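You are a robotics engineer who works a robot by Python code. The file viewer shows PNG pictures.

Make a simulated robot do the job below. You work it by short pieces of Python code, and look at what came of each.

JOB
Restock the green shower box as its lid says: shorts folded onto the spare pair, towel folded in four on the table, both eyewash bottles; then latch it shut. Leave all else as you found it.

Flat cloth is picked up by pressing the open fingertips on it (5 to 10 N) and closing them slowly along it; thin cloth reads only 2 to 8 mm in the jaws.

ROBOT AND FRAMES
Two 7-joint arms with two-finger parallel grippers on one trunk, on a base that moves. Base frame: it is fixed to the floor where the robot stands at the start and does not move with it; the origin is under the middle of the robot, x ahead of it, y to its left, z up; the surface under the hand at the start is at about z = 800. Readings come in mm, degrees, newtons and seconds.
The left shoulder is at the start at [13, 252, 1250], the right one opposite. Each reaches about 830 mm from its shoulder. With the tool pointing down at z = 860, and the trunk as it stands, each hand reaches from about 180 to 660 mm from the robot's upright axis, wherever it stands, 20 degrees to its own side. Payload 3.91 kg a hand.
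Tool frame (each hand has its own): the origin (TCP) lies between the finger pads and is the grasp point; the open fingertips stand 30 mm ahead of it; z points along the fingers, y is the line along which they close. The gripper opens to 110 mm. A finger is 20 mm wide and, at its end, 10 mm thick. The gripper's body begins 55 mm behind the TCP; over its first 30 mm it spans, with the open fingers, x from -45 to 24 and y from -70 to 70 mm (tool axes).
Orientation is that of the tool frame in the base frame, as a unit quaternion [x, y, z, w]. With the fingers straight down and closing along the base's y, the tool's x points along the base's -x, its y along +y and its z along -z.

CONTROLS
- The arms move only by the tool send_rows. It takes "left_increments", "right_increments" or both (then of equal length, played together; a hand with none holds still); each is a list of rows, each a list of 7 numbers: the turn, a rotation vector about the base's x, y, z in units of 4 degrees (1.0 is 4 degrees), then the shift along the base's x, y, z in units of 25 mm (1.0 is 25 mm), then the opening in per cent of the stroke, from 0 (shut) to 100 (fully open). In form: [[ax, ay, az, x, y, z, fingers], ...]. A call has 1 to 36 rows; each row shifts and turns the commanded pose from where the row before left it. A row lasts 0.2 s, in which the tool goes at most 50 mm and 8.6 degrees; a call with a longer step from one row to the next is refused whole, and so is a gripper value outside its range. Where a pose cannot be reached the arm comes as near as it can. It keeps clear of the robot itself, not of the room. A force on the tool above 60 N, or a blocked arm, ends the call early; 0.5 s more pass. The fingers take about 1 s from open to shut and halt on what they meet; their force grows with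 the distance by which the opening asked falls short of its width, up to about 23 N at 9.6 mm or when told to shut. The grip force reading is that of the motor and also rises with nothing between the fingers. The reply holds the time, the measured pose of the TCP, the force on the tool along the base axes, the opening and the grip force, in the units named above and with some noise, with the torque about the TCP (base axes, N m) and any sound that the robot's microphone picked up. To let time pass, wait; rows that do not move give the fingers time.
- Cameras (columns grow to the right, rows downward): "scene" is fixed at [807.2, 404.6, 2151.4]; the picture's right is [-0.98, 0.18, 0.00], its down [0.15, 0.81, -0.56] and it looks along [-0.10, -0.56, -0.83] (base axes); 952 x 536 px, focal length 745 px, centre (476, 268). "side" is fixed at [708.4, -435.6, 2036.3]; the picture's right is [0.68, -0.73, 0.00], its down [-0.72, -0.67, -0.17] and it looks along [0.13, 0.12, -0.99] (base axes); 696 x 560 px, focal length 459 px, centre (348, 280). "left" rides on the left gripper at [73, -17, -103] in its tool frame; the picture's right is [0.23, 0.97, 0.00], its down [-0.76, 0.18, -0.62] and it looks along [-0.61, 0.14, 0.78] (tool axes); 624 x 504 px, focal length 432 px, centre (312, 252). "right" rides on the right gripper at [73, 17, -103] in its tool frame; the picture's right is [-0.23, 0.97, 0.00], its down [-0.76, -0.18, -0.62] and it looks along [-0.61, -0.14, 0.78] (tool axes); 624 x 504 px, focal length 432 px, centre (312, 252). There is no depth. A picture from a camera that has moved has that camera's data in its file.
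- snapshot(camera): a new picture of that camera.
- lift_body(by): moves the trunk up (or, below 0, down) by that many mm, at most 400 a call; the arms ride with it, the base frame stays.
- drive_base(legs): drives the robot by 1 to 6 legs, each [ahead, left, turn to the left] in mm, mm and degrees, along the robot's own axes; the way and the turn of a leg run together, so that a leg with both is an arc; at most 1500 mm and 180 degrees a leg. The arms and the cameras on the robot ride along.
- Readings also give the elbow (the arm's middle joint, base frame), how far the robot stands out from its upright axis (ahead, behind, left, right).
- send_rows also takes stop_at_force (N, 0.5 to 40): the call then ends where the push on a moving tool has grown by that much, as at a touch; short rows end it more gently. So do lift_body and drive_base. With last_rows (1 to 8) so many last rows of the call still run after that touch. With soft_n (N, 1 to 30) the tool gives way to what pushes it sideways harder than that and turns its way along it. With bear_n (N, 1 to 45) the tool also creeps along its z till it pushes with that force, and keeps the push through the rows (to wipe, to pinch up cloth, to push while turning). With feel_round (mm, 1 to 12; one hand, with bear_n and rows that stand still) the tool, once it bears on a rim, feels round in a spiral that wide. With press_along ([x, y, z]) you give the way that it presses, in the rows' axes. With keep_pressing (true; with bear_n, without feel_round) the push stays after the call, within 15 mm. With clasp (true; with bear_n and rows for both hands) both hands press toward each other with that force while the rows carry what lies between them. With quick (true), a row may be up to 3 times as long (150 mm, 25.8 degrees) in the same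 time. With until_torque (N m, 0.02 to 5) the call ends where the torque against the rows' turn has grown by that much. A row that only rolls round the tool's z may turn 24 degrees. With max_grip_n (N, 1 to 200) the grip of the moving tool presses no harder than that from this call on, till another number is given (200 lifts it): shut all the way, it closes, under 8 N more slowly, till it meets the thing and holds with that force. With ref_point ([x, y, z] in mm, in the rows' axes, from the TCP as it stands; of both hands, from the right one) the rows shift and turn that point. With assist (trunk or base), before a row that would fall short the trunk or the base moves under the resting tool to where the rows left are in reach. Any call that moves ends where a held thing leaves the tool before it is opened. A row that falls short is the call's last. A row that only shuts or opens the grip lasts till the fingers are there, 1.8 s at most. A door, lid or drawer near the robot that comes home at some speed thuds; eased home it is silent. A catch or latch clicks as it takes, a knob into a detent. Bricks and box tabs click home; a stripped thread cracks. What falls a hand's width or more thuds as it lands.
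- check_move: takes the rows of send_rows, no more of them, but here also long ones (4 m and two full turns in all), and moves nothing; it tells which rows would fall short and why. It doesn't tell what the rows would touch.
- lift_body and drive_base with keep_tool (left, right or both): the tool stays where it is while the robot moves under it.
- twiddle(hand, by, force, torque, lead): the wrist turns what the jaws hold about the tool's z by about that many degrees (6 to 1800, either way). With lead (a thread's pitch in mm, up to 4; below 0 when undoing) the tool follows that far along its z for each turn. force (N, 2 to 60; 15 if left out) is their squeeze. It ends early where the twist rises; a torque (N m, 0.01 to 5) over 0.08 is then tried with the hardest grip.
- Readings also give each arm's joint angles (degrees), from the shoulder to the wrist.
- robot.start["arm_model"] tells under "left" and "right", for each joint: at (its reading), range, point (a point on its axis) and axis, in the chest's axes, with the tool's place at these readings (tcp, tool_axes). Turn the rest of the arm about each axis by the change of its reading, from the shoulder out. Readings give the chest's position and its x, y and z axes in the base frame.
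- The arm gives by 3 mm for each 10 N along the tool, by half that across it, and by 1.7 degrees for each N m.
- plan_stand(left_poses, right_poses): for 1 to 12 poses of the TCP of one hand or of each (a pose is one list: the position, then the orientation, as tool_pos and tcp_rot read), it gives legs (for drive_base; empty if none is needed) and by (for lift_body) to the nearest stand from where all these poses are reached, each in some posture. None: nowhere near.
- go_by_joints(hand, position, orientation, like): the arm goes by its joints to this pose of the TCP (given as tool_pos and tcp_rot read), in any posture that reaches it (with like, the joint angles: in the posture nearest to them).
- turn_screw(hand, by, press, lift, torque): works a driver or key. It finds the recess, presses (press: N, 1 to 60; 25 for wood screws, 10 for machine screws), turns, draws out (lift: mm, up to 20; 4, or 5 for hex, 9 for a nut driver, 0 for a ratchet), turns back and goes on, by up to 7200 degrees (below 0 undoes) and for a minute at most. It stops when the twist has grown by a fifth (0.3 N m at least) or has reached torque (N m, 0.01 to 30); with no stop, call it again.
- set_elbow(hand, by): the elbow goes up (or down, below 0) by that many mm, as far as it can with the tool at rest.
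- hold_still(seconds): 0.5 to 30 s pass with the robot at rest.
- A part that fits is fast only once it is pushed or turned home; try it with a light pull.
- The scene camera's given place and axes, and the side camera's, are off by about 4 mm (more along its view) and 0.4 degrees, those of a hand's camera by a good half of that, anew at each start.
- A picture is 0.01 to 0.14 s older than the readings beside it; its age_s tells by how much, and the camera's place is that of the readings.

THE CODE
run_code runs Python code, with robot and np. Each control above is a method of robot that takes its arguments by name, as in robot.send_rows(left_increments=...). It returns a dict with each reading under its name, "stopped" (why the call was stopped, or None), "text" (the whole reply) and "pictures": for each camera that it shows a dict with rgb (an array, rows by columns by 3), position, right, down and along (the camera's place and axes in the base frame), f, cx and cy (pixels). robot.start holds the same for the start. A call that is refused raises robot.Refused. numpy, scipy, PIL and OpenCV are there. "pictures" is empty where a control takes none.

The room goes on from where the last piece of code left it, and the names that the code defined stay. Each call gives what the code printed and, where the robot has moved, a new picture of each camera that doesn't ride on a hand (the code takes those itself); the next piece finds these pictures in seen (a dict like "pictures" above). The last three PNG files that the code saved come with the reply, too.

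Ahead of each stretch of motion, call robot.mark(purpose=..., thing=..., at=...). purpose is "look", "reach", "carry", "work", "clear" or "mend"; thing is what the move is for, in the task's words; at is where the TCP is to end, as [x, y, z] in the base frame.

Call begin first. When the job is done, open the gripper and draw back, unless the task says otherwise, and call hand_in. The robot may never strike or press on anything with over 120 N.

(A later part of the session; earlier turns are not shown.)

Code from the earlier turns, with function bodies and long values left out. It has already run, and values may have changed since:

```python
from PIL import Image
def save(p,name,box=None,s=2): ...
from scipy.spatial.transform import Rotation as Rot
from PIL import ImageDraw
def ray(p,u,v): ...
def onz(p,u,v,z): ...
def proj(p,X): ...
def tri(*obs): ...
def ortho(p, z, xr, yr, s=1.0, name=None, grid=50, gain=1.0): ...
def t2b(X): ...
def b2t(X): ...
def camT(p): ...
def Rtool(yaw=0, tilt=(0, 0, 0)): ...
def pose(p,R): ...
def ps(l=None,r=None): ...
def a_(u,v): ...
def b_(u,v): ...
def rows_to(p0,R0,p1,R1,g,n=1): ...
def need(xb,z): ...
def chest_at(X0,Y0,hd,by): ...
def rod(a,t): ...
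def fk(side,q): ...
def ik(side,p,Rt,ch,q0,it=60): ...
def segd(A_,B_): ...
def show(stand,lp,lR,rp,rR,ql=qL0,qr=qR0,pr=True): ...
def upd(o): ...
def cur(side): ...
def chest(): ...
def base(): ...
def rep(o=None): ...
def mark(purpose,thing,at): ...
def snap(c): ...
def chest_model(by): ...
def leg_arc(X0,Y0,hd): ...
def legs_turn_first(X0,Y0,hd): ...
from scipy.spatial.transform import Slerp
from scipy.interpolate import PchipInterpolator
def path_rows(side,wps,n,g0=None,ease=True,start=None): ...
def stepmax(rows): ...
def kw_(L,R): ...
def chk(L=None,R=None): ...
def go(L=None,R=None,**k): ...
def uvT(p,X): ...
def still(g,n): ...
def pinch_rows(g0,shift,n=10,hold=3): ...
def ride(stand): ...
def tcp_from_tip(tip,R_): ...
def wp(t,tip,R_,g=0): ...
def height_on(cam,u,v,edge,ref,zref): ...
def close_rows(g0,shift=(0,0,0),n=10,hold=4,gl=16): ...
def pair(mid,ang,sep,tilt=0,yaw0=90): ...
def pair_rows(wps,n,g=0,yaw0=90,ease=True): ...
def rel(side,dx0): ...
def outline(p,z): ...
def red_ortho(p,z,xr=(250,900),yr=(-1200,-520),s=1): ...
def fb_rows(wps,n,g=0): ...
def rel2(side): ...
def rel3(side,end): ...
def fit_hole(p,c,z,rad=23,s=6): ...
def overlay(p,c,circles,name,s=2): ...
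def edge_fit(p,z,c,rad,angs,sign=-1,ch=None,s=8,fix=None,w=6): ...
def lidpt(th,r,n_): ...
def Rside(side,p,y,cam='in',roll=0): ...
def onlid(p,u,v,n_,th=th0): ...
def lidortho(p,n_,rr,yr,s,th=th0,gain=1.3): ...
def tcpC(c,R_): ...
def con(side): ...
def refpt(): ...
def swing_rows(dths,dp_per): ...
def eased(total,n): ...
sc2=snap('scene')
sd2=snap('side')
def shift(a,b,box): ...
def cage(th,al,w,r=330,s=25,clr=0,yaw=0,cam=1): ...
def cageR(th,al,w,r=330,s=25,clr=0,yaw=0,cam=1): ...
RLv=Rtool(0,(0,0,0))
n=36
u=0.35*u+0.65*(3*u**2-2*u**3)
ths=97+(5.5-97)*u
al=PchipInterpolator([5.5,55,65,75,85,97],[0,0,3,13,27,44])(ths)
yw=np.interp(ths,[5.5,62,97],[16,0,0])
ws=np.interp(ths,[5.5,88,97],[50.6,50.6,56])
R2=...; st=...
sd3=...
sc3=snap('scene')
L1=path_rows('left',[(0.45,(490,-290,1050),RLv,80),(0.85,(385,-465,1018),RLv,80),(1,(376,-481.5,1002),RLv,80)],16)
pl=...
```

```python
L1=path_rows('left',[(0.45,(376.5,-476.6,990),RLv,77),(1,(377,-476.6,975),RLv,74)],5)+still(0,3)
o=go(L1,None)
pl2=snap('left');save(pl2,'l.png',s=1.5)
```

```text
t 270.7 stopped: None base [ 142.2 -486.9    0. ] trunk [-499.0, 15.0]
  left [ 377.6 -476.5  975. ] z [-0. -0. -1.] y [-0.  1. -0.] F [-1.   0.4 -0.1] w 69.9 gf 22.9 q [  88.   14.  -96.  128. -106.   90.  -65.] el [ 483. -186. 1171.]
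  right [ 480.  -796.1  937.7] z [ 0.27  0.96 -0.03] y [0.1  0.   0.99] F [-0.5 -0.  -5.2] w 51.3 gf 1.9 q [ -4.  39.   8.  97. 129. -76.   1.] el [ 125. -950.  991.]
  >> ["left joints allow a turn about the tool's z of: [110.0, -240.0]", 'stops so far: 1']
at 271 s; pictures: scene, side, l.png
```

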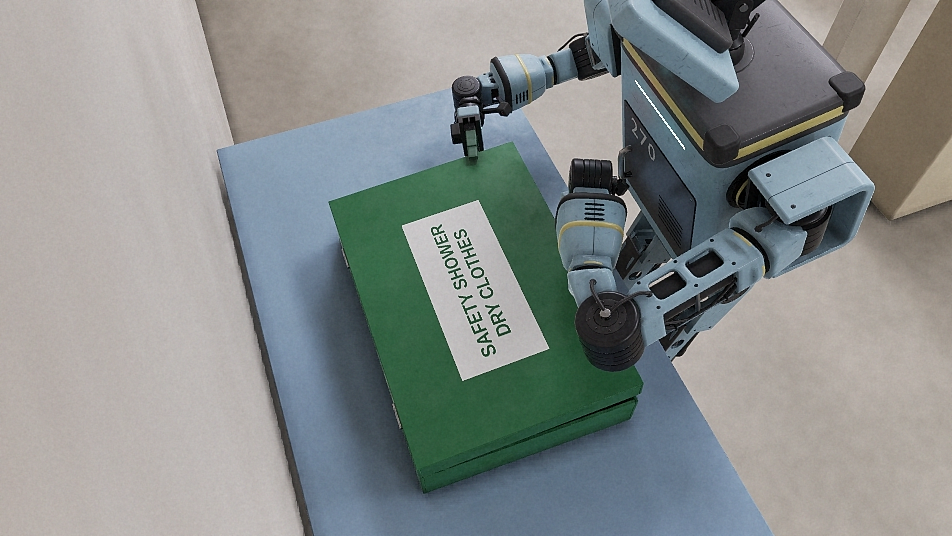

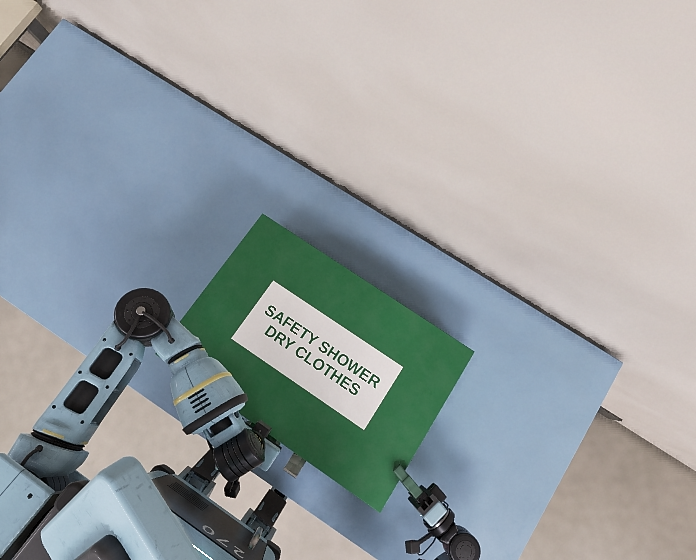

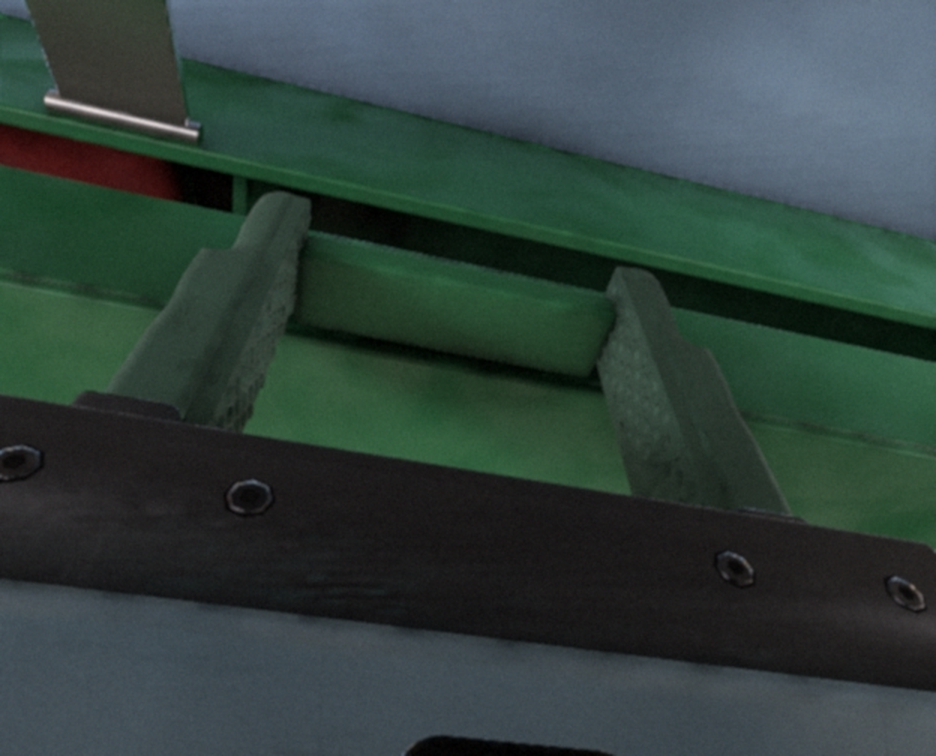

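```python
p0,R0=cur('right');d_=R0.as_matrix()[:,2].copy();d_[2]=0
mark('clear','lid',p0-110*d_+[0,0,30])
R1=path_rows('right',[(0.18,p0+[0,0,-3.8],R0,46),(0.6,p0-45*d_+[0,0,-3.8],R0,46),(1,p0-110*d_+[0,0,30],R0,80)],11)
if chk(None,R1):
    o=go(None,R1)
    if not o['stopped'] and o['left_grip_width']>66:
        p0,R0=cur('left')
        mark('work','lid',p0+[-3.5,0,-31])
        L1=path_rows('left',[(0.5,p0+[-2.8,0,-24],Rot.from_euler('y',-3.1,degrees=True)*R0 if False else R0,0),(1,p0+[-4.2,0,-38],R0,0)],12,ease=False)
        o=go(L1,None,stop_at_force=7)
pl3=snap('left');save(pl3,'l.png',s=1.5);pr=snap('right');save(pr,'r.png',s=1.5)
```

```text
[(np.float64(18.1), np.float64(0.0))] every row is in reach
t 273.3 stopped: None base [ 142.2 -486.9    0. ] trunk [-499.0, 15.0]
  left [ 377.6 -476.6  973.8] z [-0. -0. -1.] y [-0.  1. -0.] F [-0.4 -0.2  0. ] w 69.9 gf 22.9 q [  88.   14.  -96.  128. -106.   90.  -65.] el [ 482. -186. 1170.]
  right [ 449.5 -902.3  968.4] z [ 0.27  0.96 -0.03] y [0.1  0.   0.99] F [-0.5 -0.3 -0.2] w 88.2 gf 0.1 q [-10.  46.  20.  89. 138. -88.  -1.] el [ 109. -987. 1028.]
  >> ["right joints allow a turn about the tool's z of: [190.0, -190.0]", 'stops so far: 1']
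t 276.1 stopped: stopped in row 12 (left hand): the force on the tool changed by as much as was asked; the commanded pose now lies on the row's line, as far along as the tool got base [ 142.2 -486.9    0. ] trunk [-500.0, 15.0]
  left [ 374.  -476.8  943. ] z [ 0.01 -0.   -1.  ] y [ 0.  1. -0.] F [-0.3  0.7  0.2] w 69.9 gf 23.0 q [  85.   13. -100.  127. -111.   88.  -65.] el [ 478. -187. 1153.]
  right [ 449.6 -902.   968.3] z [ 0.27  0.96 -0.03] y [0.1  0.   0.99] F [-0.6 -0.4 -0.2] w 88.2 gf 0.0 q [-10.  46.  20.  89. 138. -88.  -1.] el [ 110. -986. 1028.]
  >> ["left joints allow a turn about the tool's z of: [110.0, -250.0]", 'stops so far: 1', "stopped in row 12 (left hand): the force on the tool changed by as much as was asked; the commanded pose now lies on the row's line, as far along as the tool got"]
at 276 s; pictures: scene, side, l.png, r.png
```

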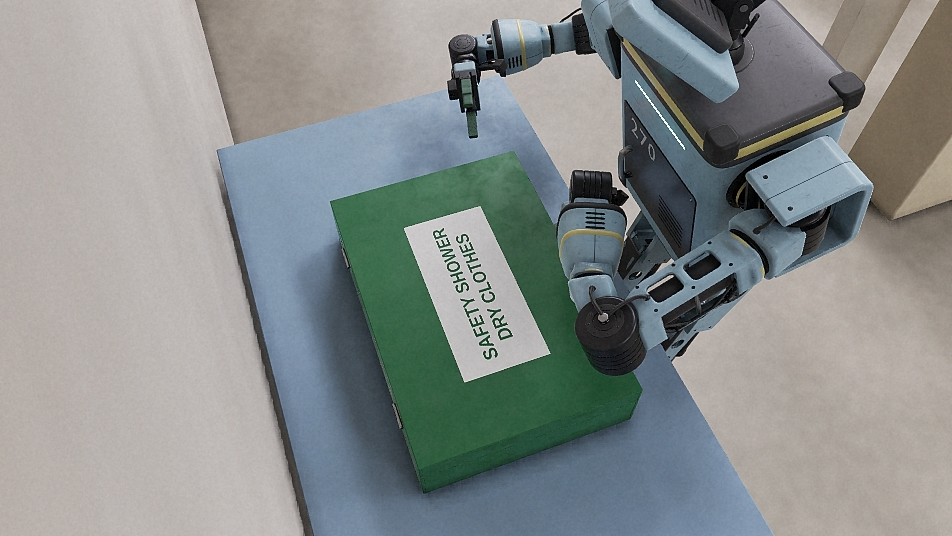

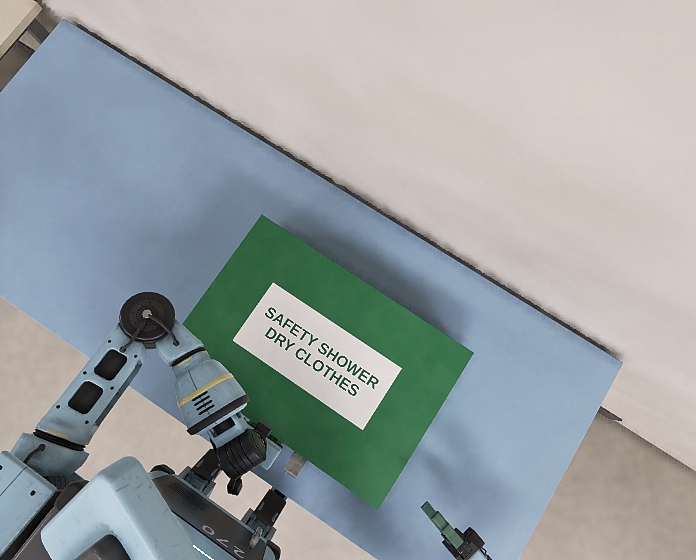

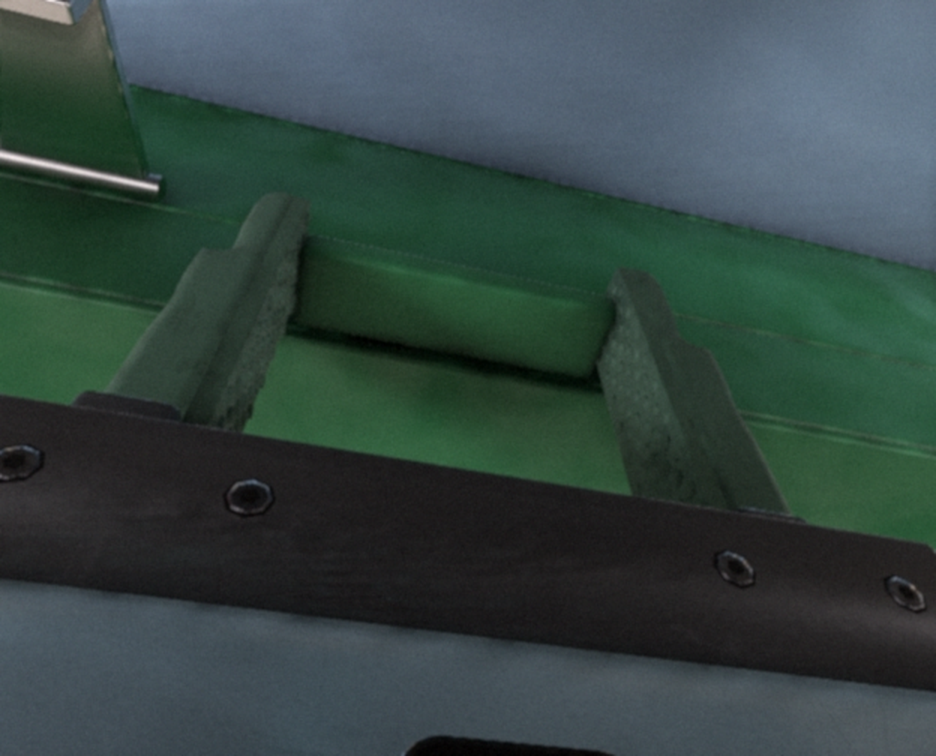

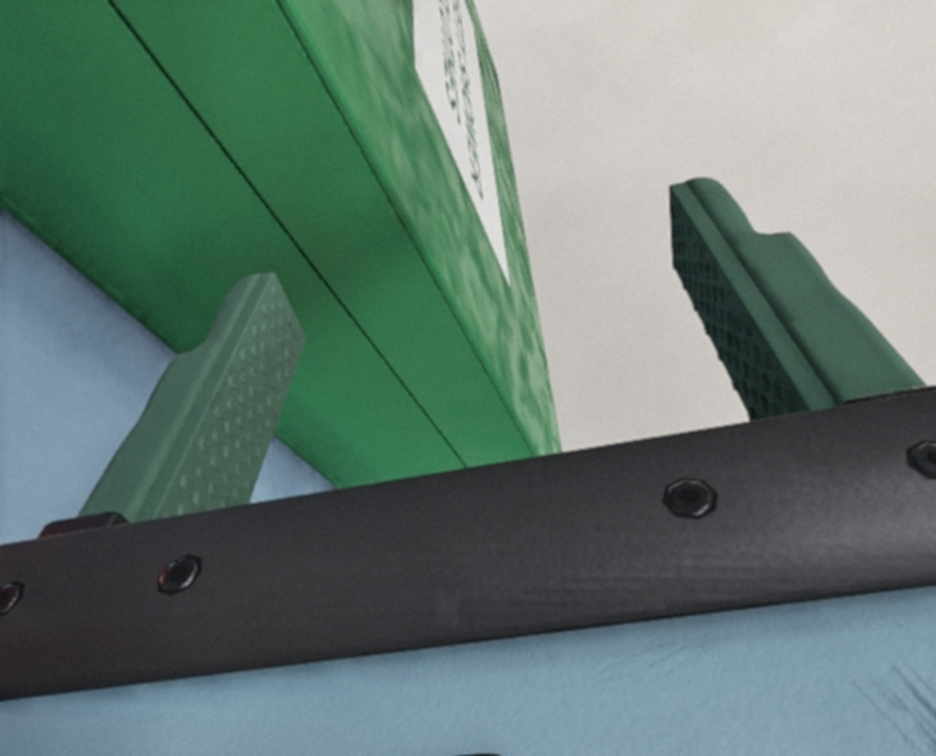

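```python
save(pl3,'l.png',(0,0,150,170),7);save(pl2,'a.png',(0,0,170,130),6);save(pl,'b.png',(40,0,200,110),6)
print('pin L',tri((pl,240/1.5,118/1.5),(pl2,200/1.5,134/1.5),(pl3,160/1.5,186/1.5)),tri((pl3,160/1.5,186/1.5),(sc2,520+35.5,180+61),(sd2,260+418/12,430+205/12)))
print('pin R',tri((pl2,46/1.5,99/1.5),(sc2,520+27.2,180+46.2),(sd2,260+592/12,430+330/12)))
print('flap tip L',tri((sc2,520+57.7,180+48.7),(sd2,260+275/12,430+470/12)),'hook L',tri((sc2,520+55.8,180+45.8),(sd2,260+290/12,430+452/12),(pl3,72/1.5,22/1.5)))
for z in(880,884,888): print(z,onz(pl3,160/1.5,186/1.5,z).round(1),onz(pl2,200/1.5,134/1.5,z).round(1),onz(pl2,46/1.5,99/1.5,z).round(1))
```

```text
pin L (array([ 383.7, -557.7,  883.1]), [0.1, 0.2, 0.3]) (array([ 383.3, -557.5,  885.6]), [1.0, 2.1, 1.3])
pin R (array([ 383.6, -599.8,  885.7]), [0.9, 2.5, 1.7])
flap tip L (array([ 332.3, -561.4,  902.9]), [1.9, 1.9]) hook L (array([ 338.9, -561. ,  914.3]), [1.5, 1.2, 1.6])
880 [ 385.1 -559.1  880. ] [ 385.2 -558.7  880. ] [ 385.  -602.3  880. ]
884 [ 383.  -557.5  884. ] [ 383.6 -557.4  884. ] [ 383.3 -600.1  884. ]
888 [ 381. -556.  888.] [ 382.  -556.1  888. ] [ 381.7 -597.9  888. ]
at 276 s; pictures: l.png, a.png, b.png
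```

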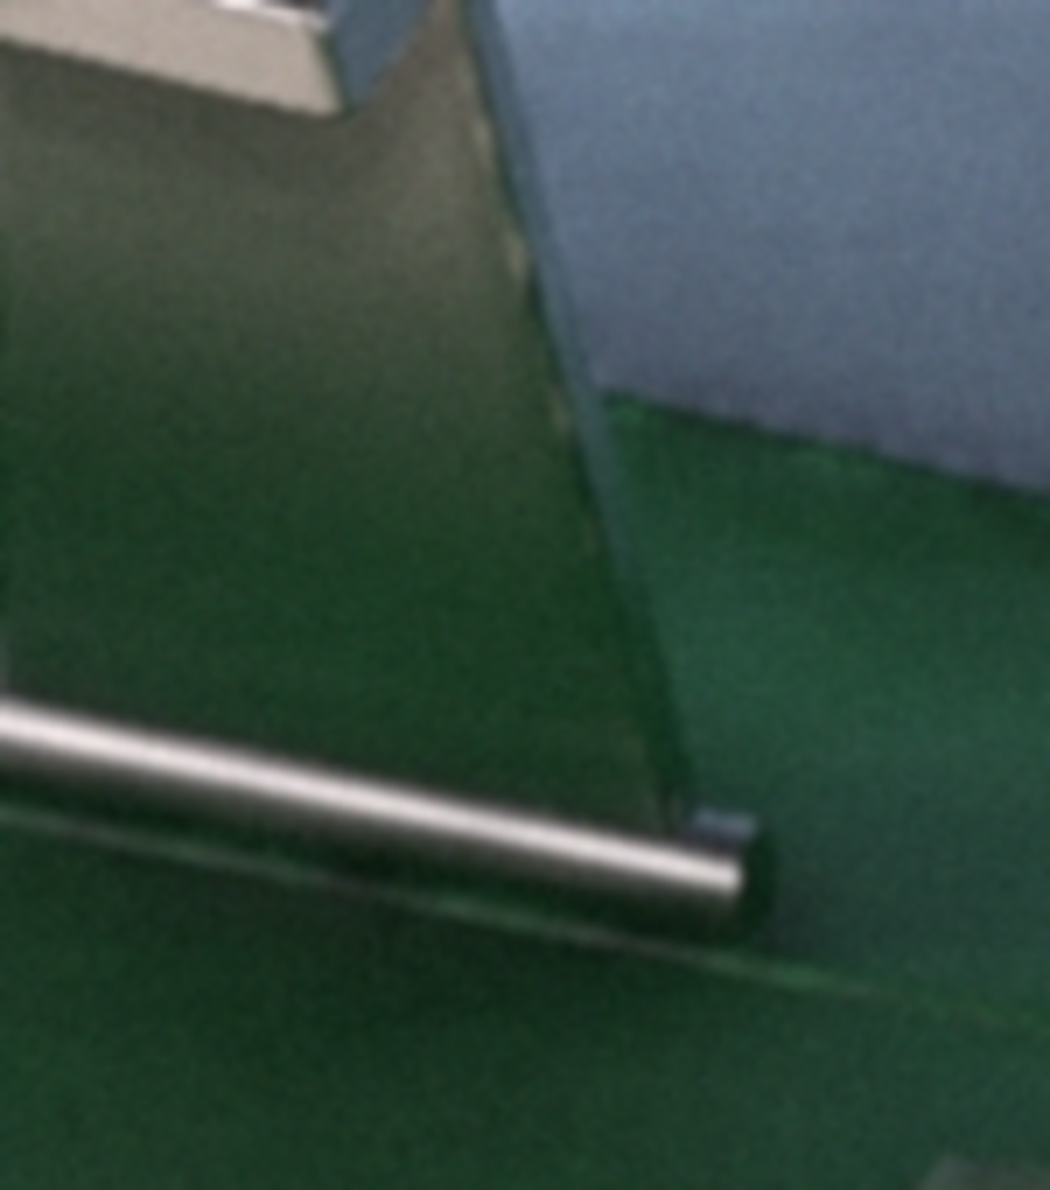

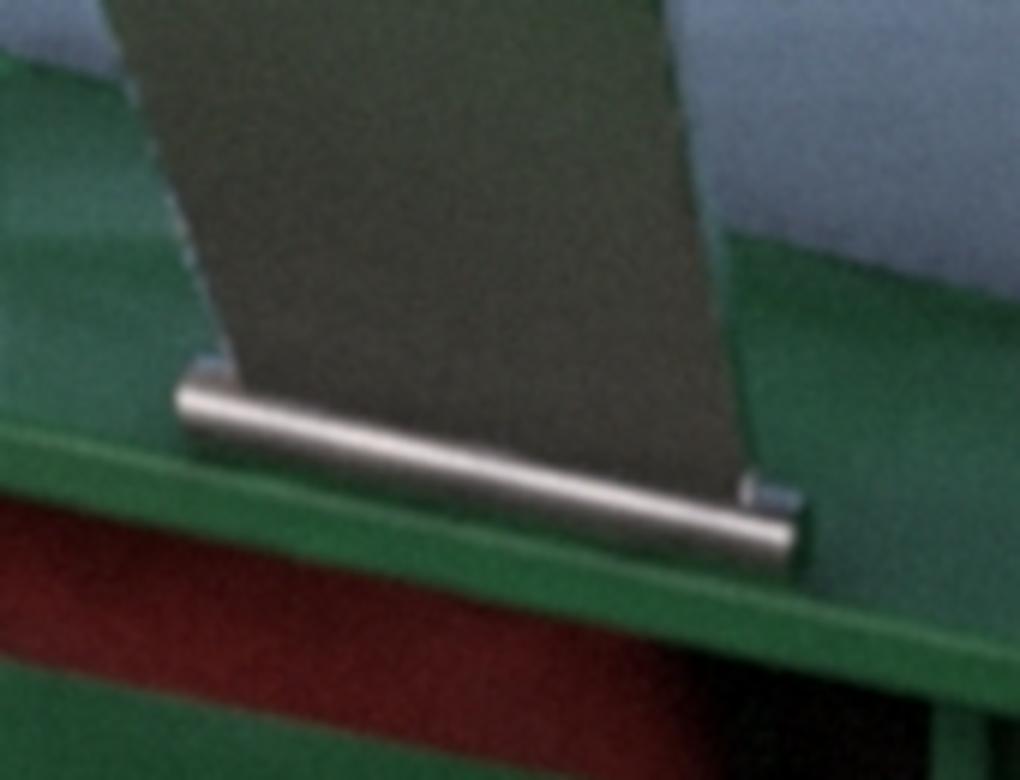

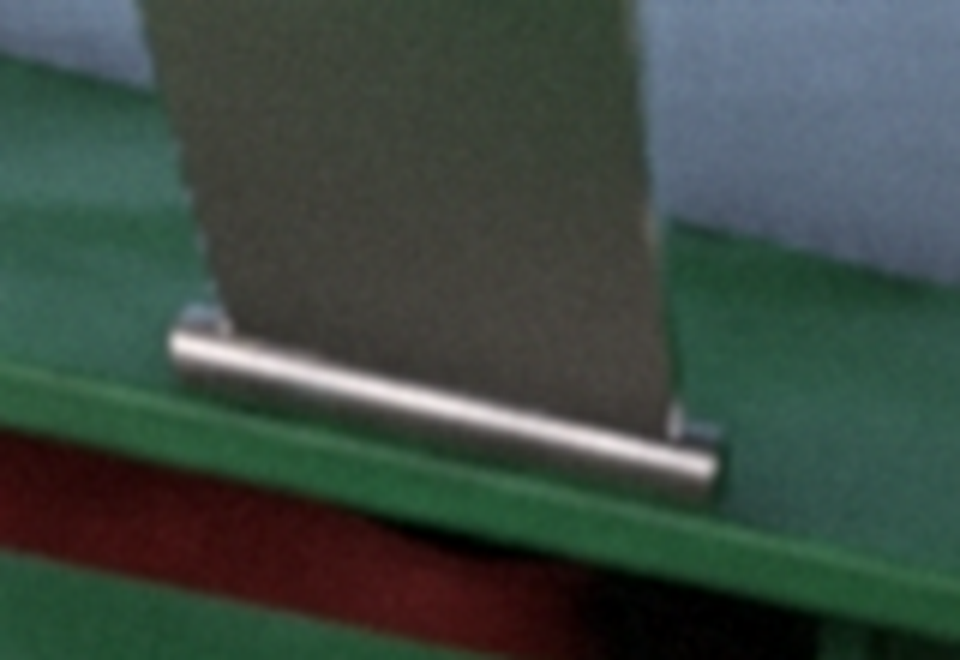

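```python
YL=-576.5
def front(x,z,R_): return np.array([x,YL,z])-R_.apply([-10,0,30])   # TCP from the fingertips' front edge
for t in(0,10,20):
    Rt=Rtool(0,(0,-t,0));st=cur('left');rows=[]
    for p in((345,-480,945),front(322,885,Rt),front(328,872,Rt),front(350,905,Rt),front(381,916,Rt)):
        rows+=rows_to(*st,p,Rt,0,3);st=(np.array(p,float),Rt)
    print(t);chk(rows,None)
sc4=snap('scene');sd4=snap('side')
save(sc4,'a.png',(560,60,760,320),4);save(sd4,'b.png',(140,400,320,560),5)
```

```text
0
[(np.float64(35.4), np.float64(0.1))] left hand would fall short: row 6 (row 6: the arm would meet the robot's body; short by 28.0 mm and 0.0 degrees; another posture of the arm reaches the last pose; with assist the robot looks for a place from which the rows are in reach)
10
[(np.float64(36.2), np.float64(3.2))] left hand would fall short: row 4, 5, 6 (row 4: the arm would meet the robot's body; short by 17.0 mm and 0.0 degrees; another posture of the arm reaches the last pose; with assist the robot looks for a place from which the rows are in reach)
20
[(np.float64(37.1), np.float64(6.6))] left hand would fall short: row 3, 4, 5, 6 (row 3: the arm would meet the robot's body; short by 3.0 mm and 2.0 degrees; another posture of the arm reaches the last pose; with assist the robot looks for a place from which the rows are in reach)
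at 276 s; pictures: scene, side, a.png, b.png
```

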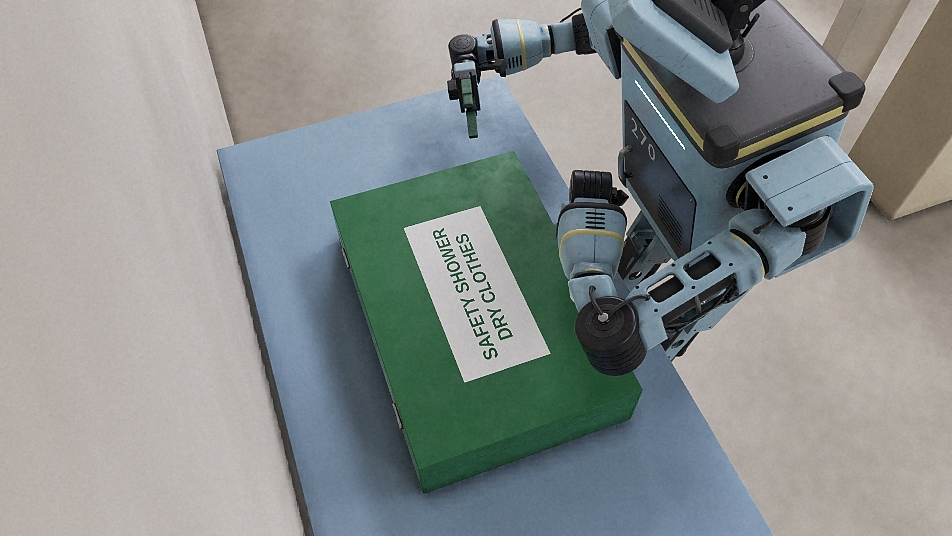

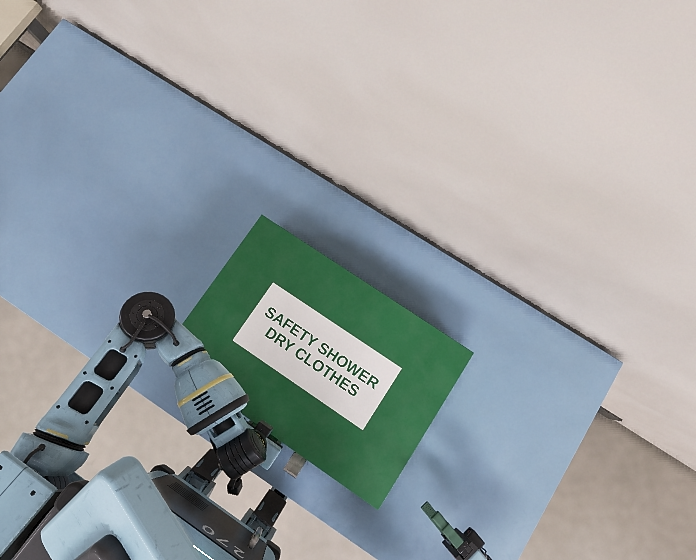

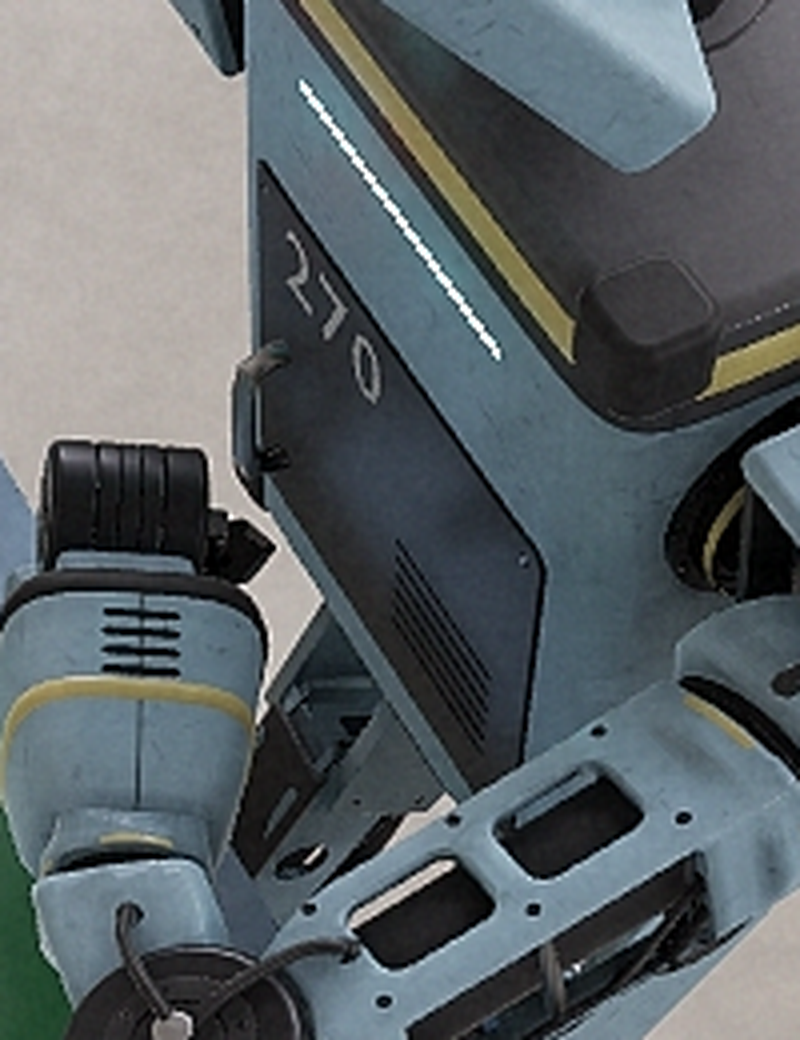

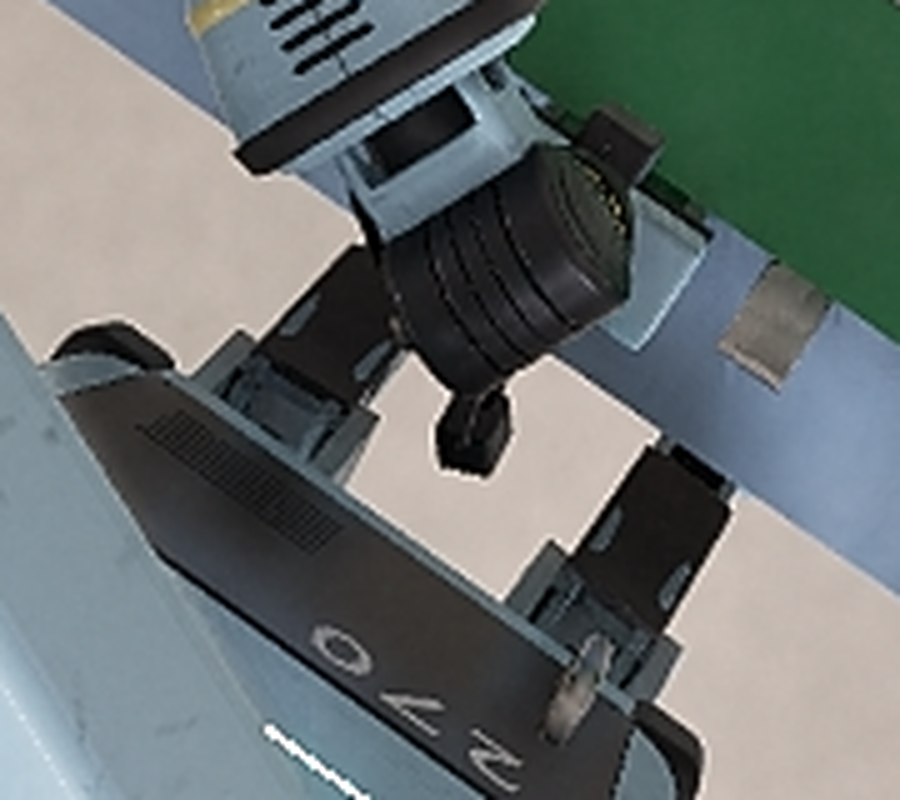

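```python
pts=[onz(sc4,*uv,0).round() for uv in((893,218),(846,168),(788,156),(832,140))];print('floor corners of things behind',pts)
if max(p[0] for p in pts)<-400:
    mark('clear','lid',(240,-477,943))
    o=go(still(78,2),None)
    o=rep(robot.drive_base(legs=[[-135.,0.,0.]]))
    pl4=snap('left');save(pl4,'l.png',s=1.5)
```

```text
floor corners of things behind [array([-1155.,  -803.,     0.]), array([-1142., -1069.,     0.]), array([ -968., -1199.,     0.]), array([-1180., -1213.,     0.])]
t 276.9 stopped: None base [ 142.2 -486.9    0. ] trunk [-500.0, 15.0]
  left [ 373.9 -476.8  942.9] z [ 0.01 -0.   -1.  ] y [ 0.  1. -0.] F [-0.4  0.3 -0.1] w 85.8 gf 0.1 q [  85.   13. -100.  127. -111.   88.  -65.] el [ 478. -186. 1153.]
  right [ 449.6 -902.   968.3] z [ 0.27  0.96 -0.03] y [0.1  0.   0.99] F [-0.5 -0.4 -0.2] w 88.2 gf 0.0 q [-10.  46.  20.  89. 138. -88.  -1.] el [ 109. -987. 1028.]
  >> ["left joints allow a turn about the tool's z of: [110.0, -250.0]", 'stops so far: 1']
t 278.8 stopped: None base [  10.1 -490.4    0.5] trunk [-500.0, 15.0]
  left [ 237.5 -476.6  943. ] z [ 0. -0. -1.] y [-0.  1. -0.] F [-0.3  0.4 -0.3] w 85.8 gf 0.1 q [  85.   13. -100.  127. -111.   88.  -65.] el [ 341. -187. 1153.]
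  right [ 315.6 -901.3  968.1] z [ 0.27  0.96 -0.03] y [0.1  0.   0.99] F [-0.5 -0.5 -0.3] w 88.2 gf 0.1 q [-10.  46.  20.  89. 138. -88.  -1.] el [ -24. -987. 1028.]
  >> ['stops so far: 1']
at 279 s; pictures: scene, side, l.png
```

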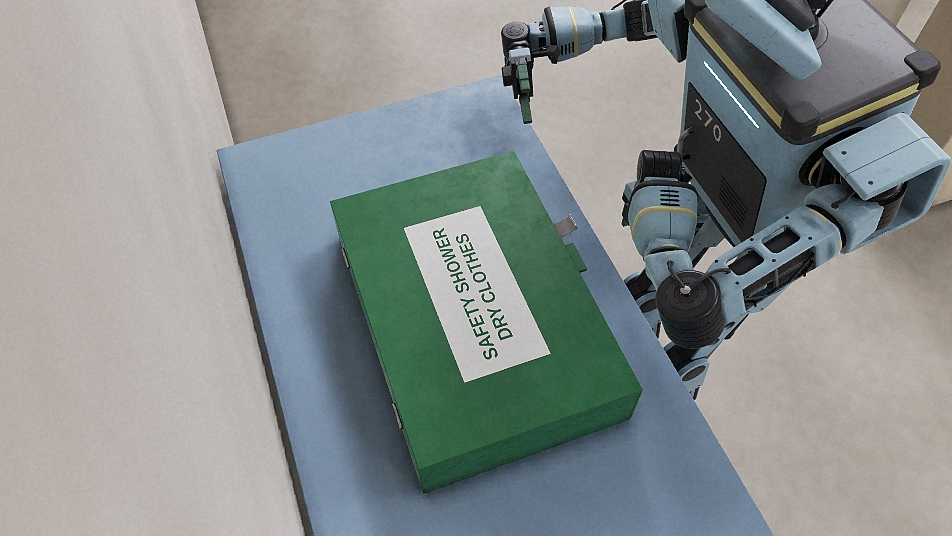

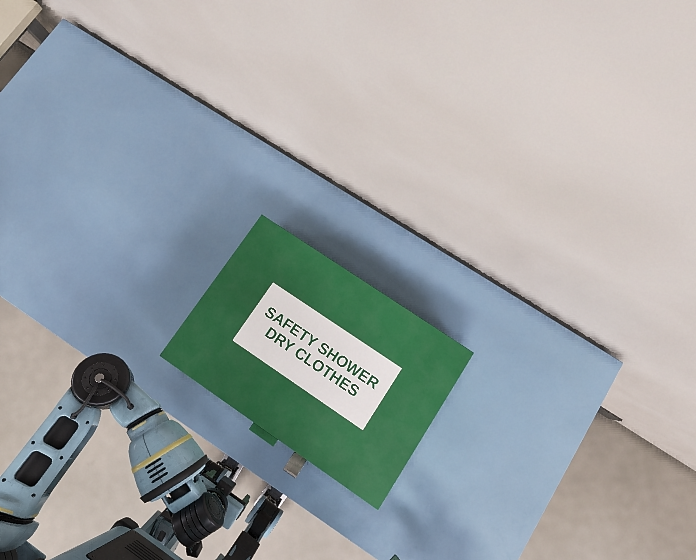

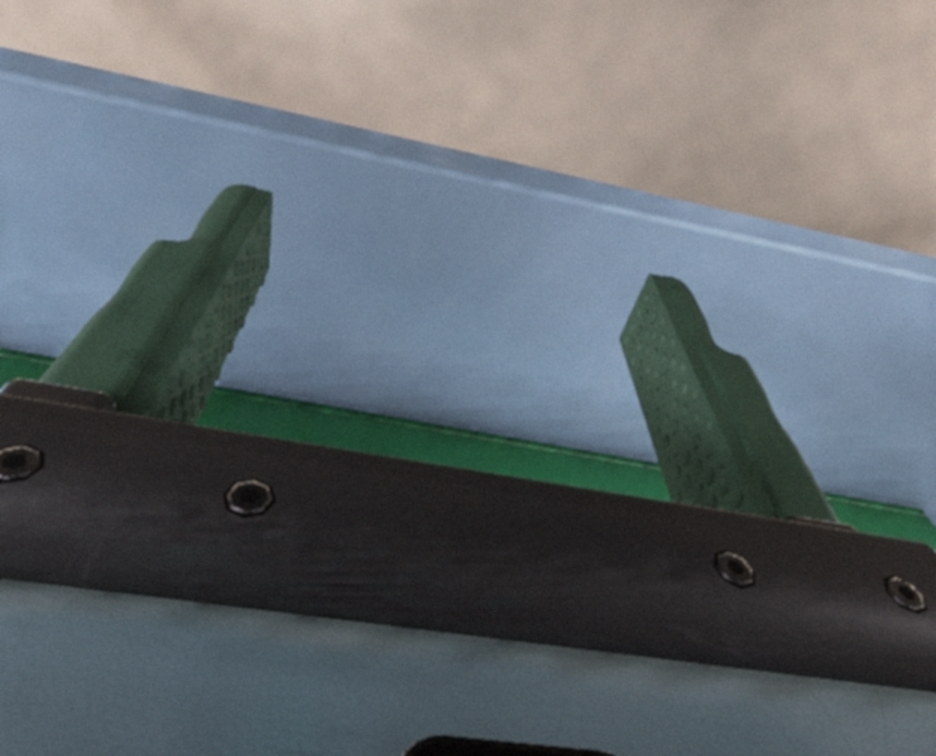

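```python
Rt=Rtool(0,(0,-20,0))
mark('reach','latch',front(333,880,Rt))
half=Slerp([0,1],Rot.concatenate([cur('left')[1],Rt]))
L1=path_rows('left',[(0.7,front(305,884,Rt)+[0,12,0],half(0.85),0),(1,front(333,880,Rt),Rt,0)],9)
def Eof(phi,s): a=np.radians(phi);return 383.3-54.5*np.cos(a)+s*np.sin(np.radians(20))-1.5*np.sin(a),883+54.5*np.sin(a)-s*np.cos(np.radians(20))-1.5*np.cos(a)
push=[Eof(20,20),Eof(32,18),Eof(45,16),Eof(58,14),Eof(70,12.5),(376,923.5),(386,924)];print(np.round(push,1))
st=(front(333,880,Rt),Rt);rows=[]
for e in push: nx=(front(*e,Rt),Rt);rows+=rows_to(*st,*nx,0,2);st=nx
if chk(L1+rows,None):
    o=go(L1,None)
    pl5=snap('left');J=Image.fromarray(pl5['rgb']).resize((1248,1008),Image.LANCZOS);d=ImageDraw.Draw(J)
    for P in((332.3,-561,903),(332.3,-597,903),(383.3,-557.5,883),(383.3,-600,883)):
        u,v=proj(pl5,np.array(P))*2;d.ellipse([u-3,v-3,u+3,v+3],fill=(255,0,0))
    J.save('l.png')
```

```text
[[338.4 881.4]
 [342.4 893.7]
 [349.2 905.4]
 [357.9 915.3]
 [367.5 922. ]
 [376.  923.5]
 [386.  924. ]]
[(np.float64(21.0), np.float64(3.3))] every row is in reach
t 281.0 stopped: None base [   9.9 -490.3    0.5] trunk [-500.0, 15.0]
  left [ 313.2 -576.6  905.3] z [ 0.34 -0.   -0.94] y [0. 1. 0.] F [-0.6  0.7 -0.1] w 0.0 gf 18.5 q [  86.   -5. -107.  105. -128.   87.  -65.] el [ 341. -290. 1153.]
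  right [ 315.1 -901.3  968.3] z [ 0.27  0.96 -0.03] y [0.1  0.   0.99] F [-0.4 -0.6 -0.2] w 88.2 gf 0.0 q [-10.  46.  20.  89. 138. -88.  -1.] el [ -24. -987. 1028.]
  >> ["left joints allow a turn about the tool's z of: [120.0, -270.0]", 'stops so far: 1']
at 281 s; pictures: scene, side, l.png
```

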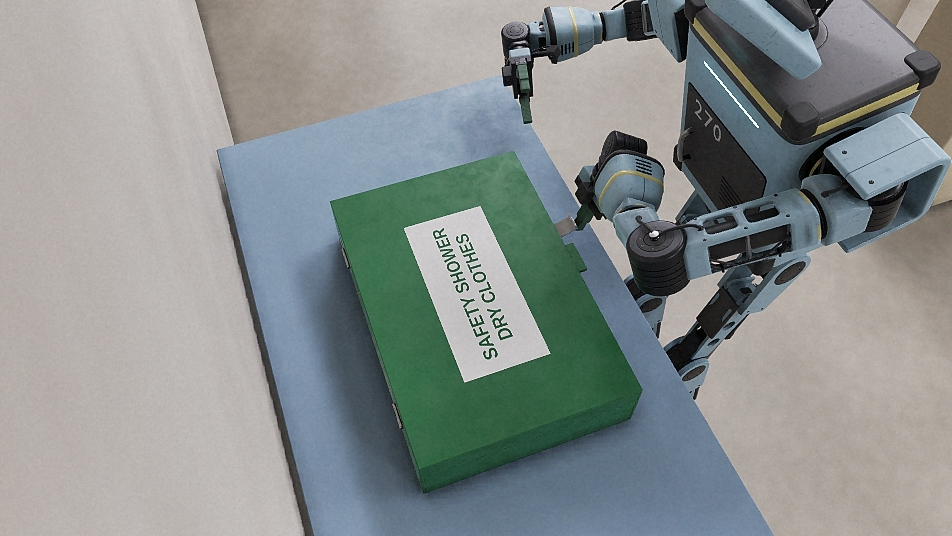

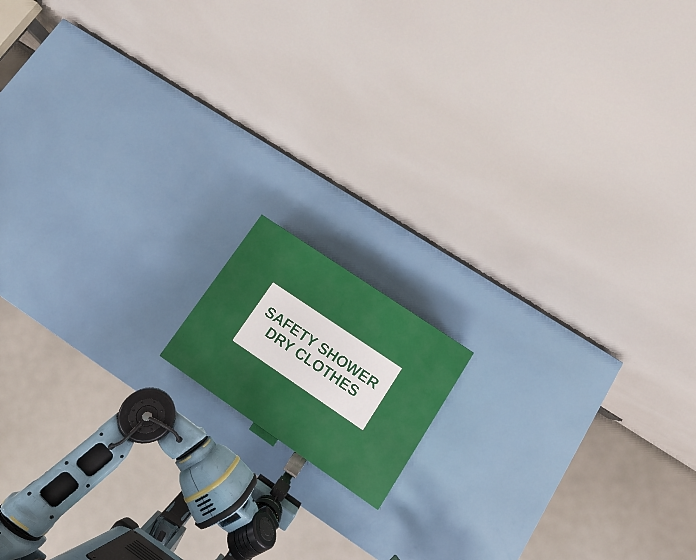

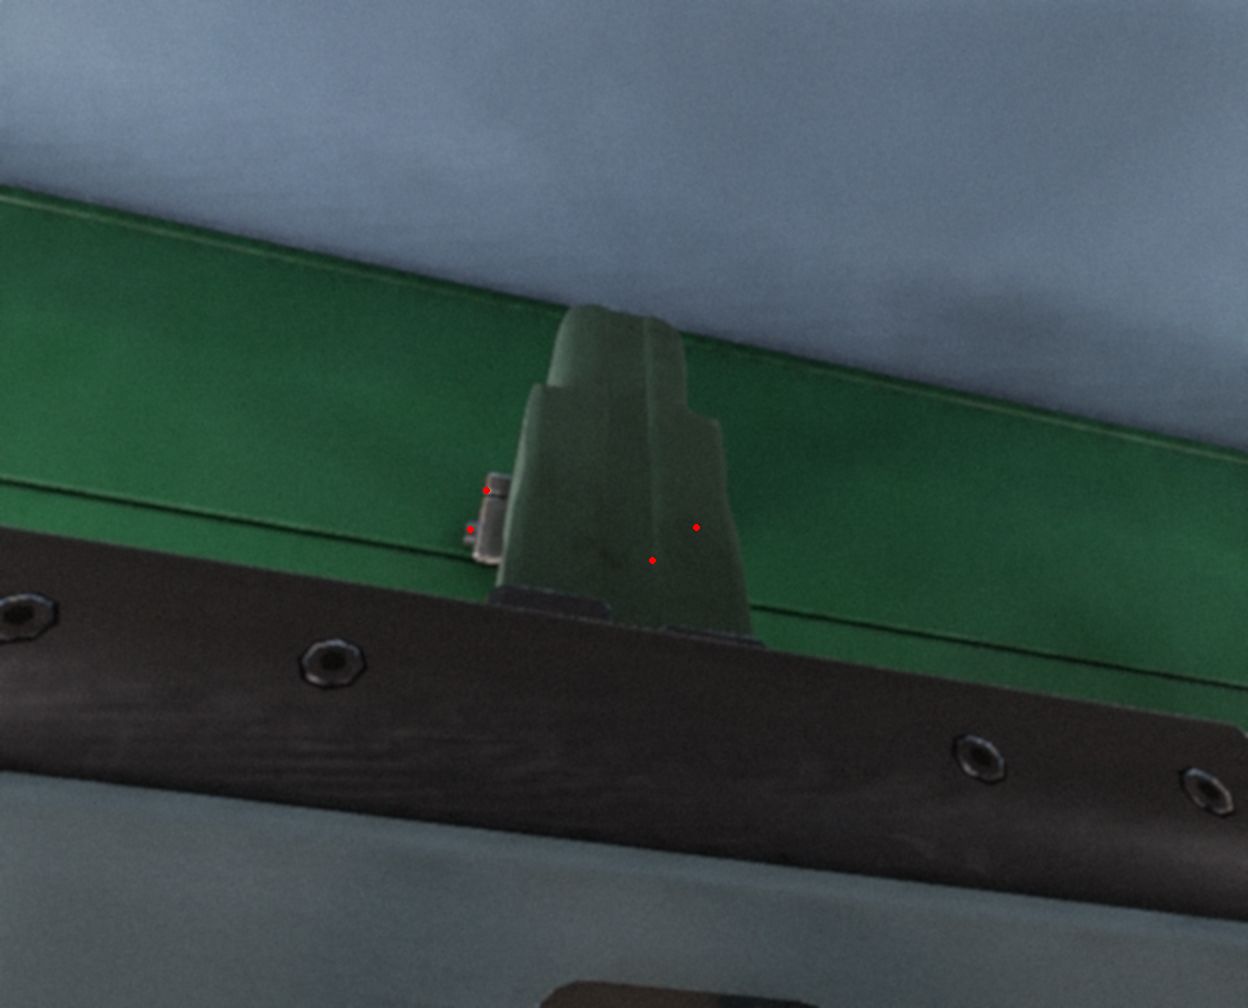

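```python
mark('work','latch',front(382,924,Rt))
st=cur('left');rows=[]
for e in push: nx=(front(*e,Rt),Rt);rows+=rows_to(*st,*nx,0,2);st=nx
o=go(rows,None,stop_at_force=15)
p0,R0=cur('left');print('front edge',(p0+R0.apply([-10,0,30])).round(1))
pl6=snap('left');save(pl6,'l.png',s=1.5)
sc5=snap('scene');sd5=snap('side');save(sc5,'a.png',(520,180,620,280),8);save(sd5,'b.png',(250,415,330,495),10)
```

```text
t 284.8 stopped: None base [   9.8 -490.4    0.5] trunk [-500.0, 15.0]
  left [ 362.8 -577.3  948.4] z [ 0.34 -0.   -0.94] y [-0.  1. -0.] F [-6.6  0.7 -0.1] w 0.0 gf 18.1 q [  91.   -2. -102.  101. -121.   86.  -73.] el [ 350. -277. 1183.]
  right [ 314.5 -901.3  968.3] z [ 0.27  0.96 -0.03] y [0.1  0.   0.99] F [-0.4 -0.5 -0.2] w 88.2 gf 0.1 q [-10.  46.  20.  89. 138. -88.  -1.] el [ -24. -987. 1028.]
  >> ["left joints allow a turn about the tool's z of: [110.0, -280.0]", 'heard: click', 'stops so far: 1']
front edge [ 382.3 -577.3  923.5]
at 285 s; pictures: scene, side, l.png, a.png, b.png
```

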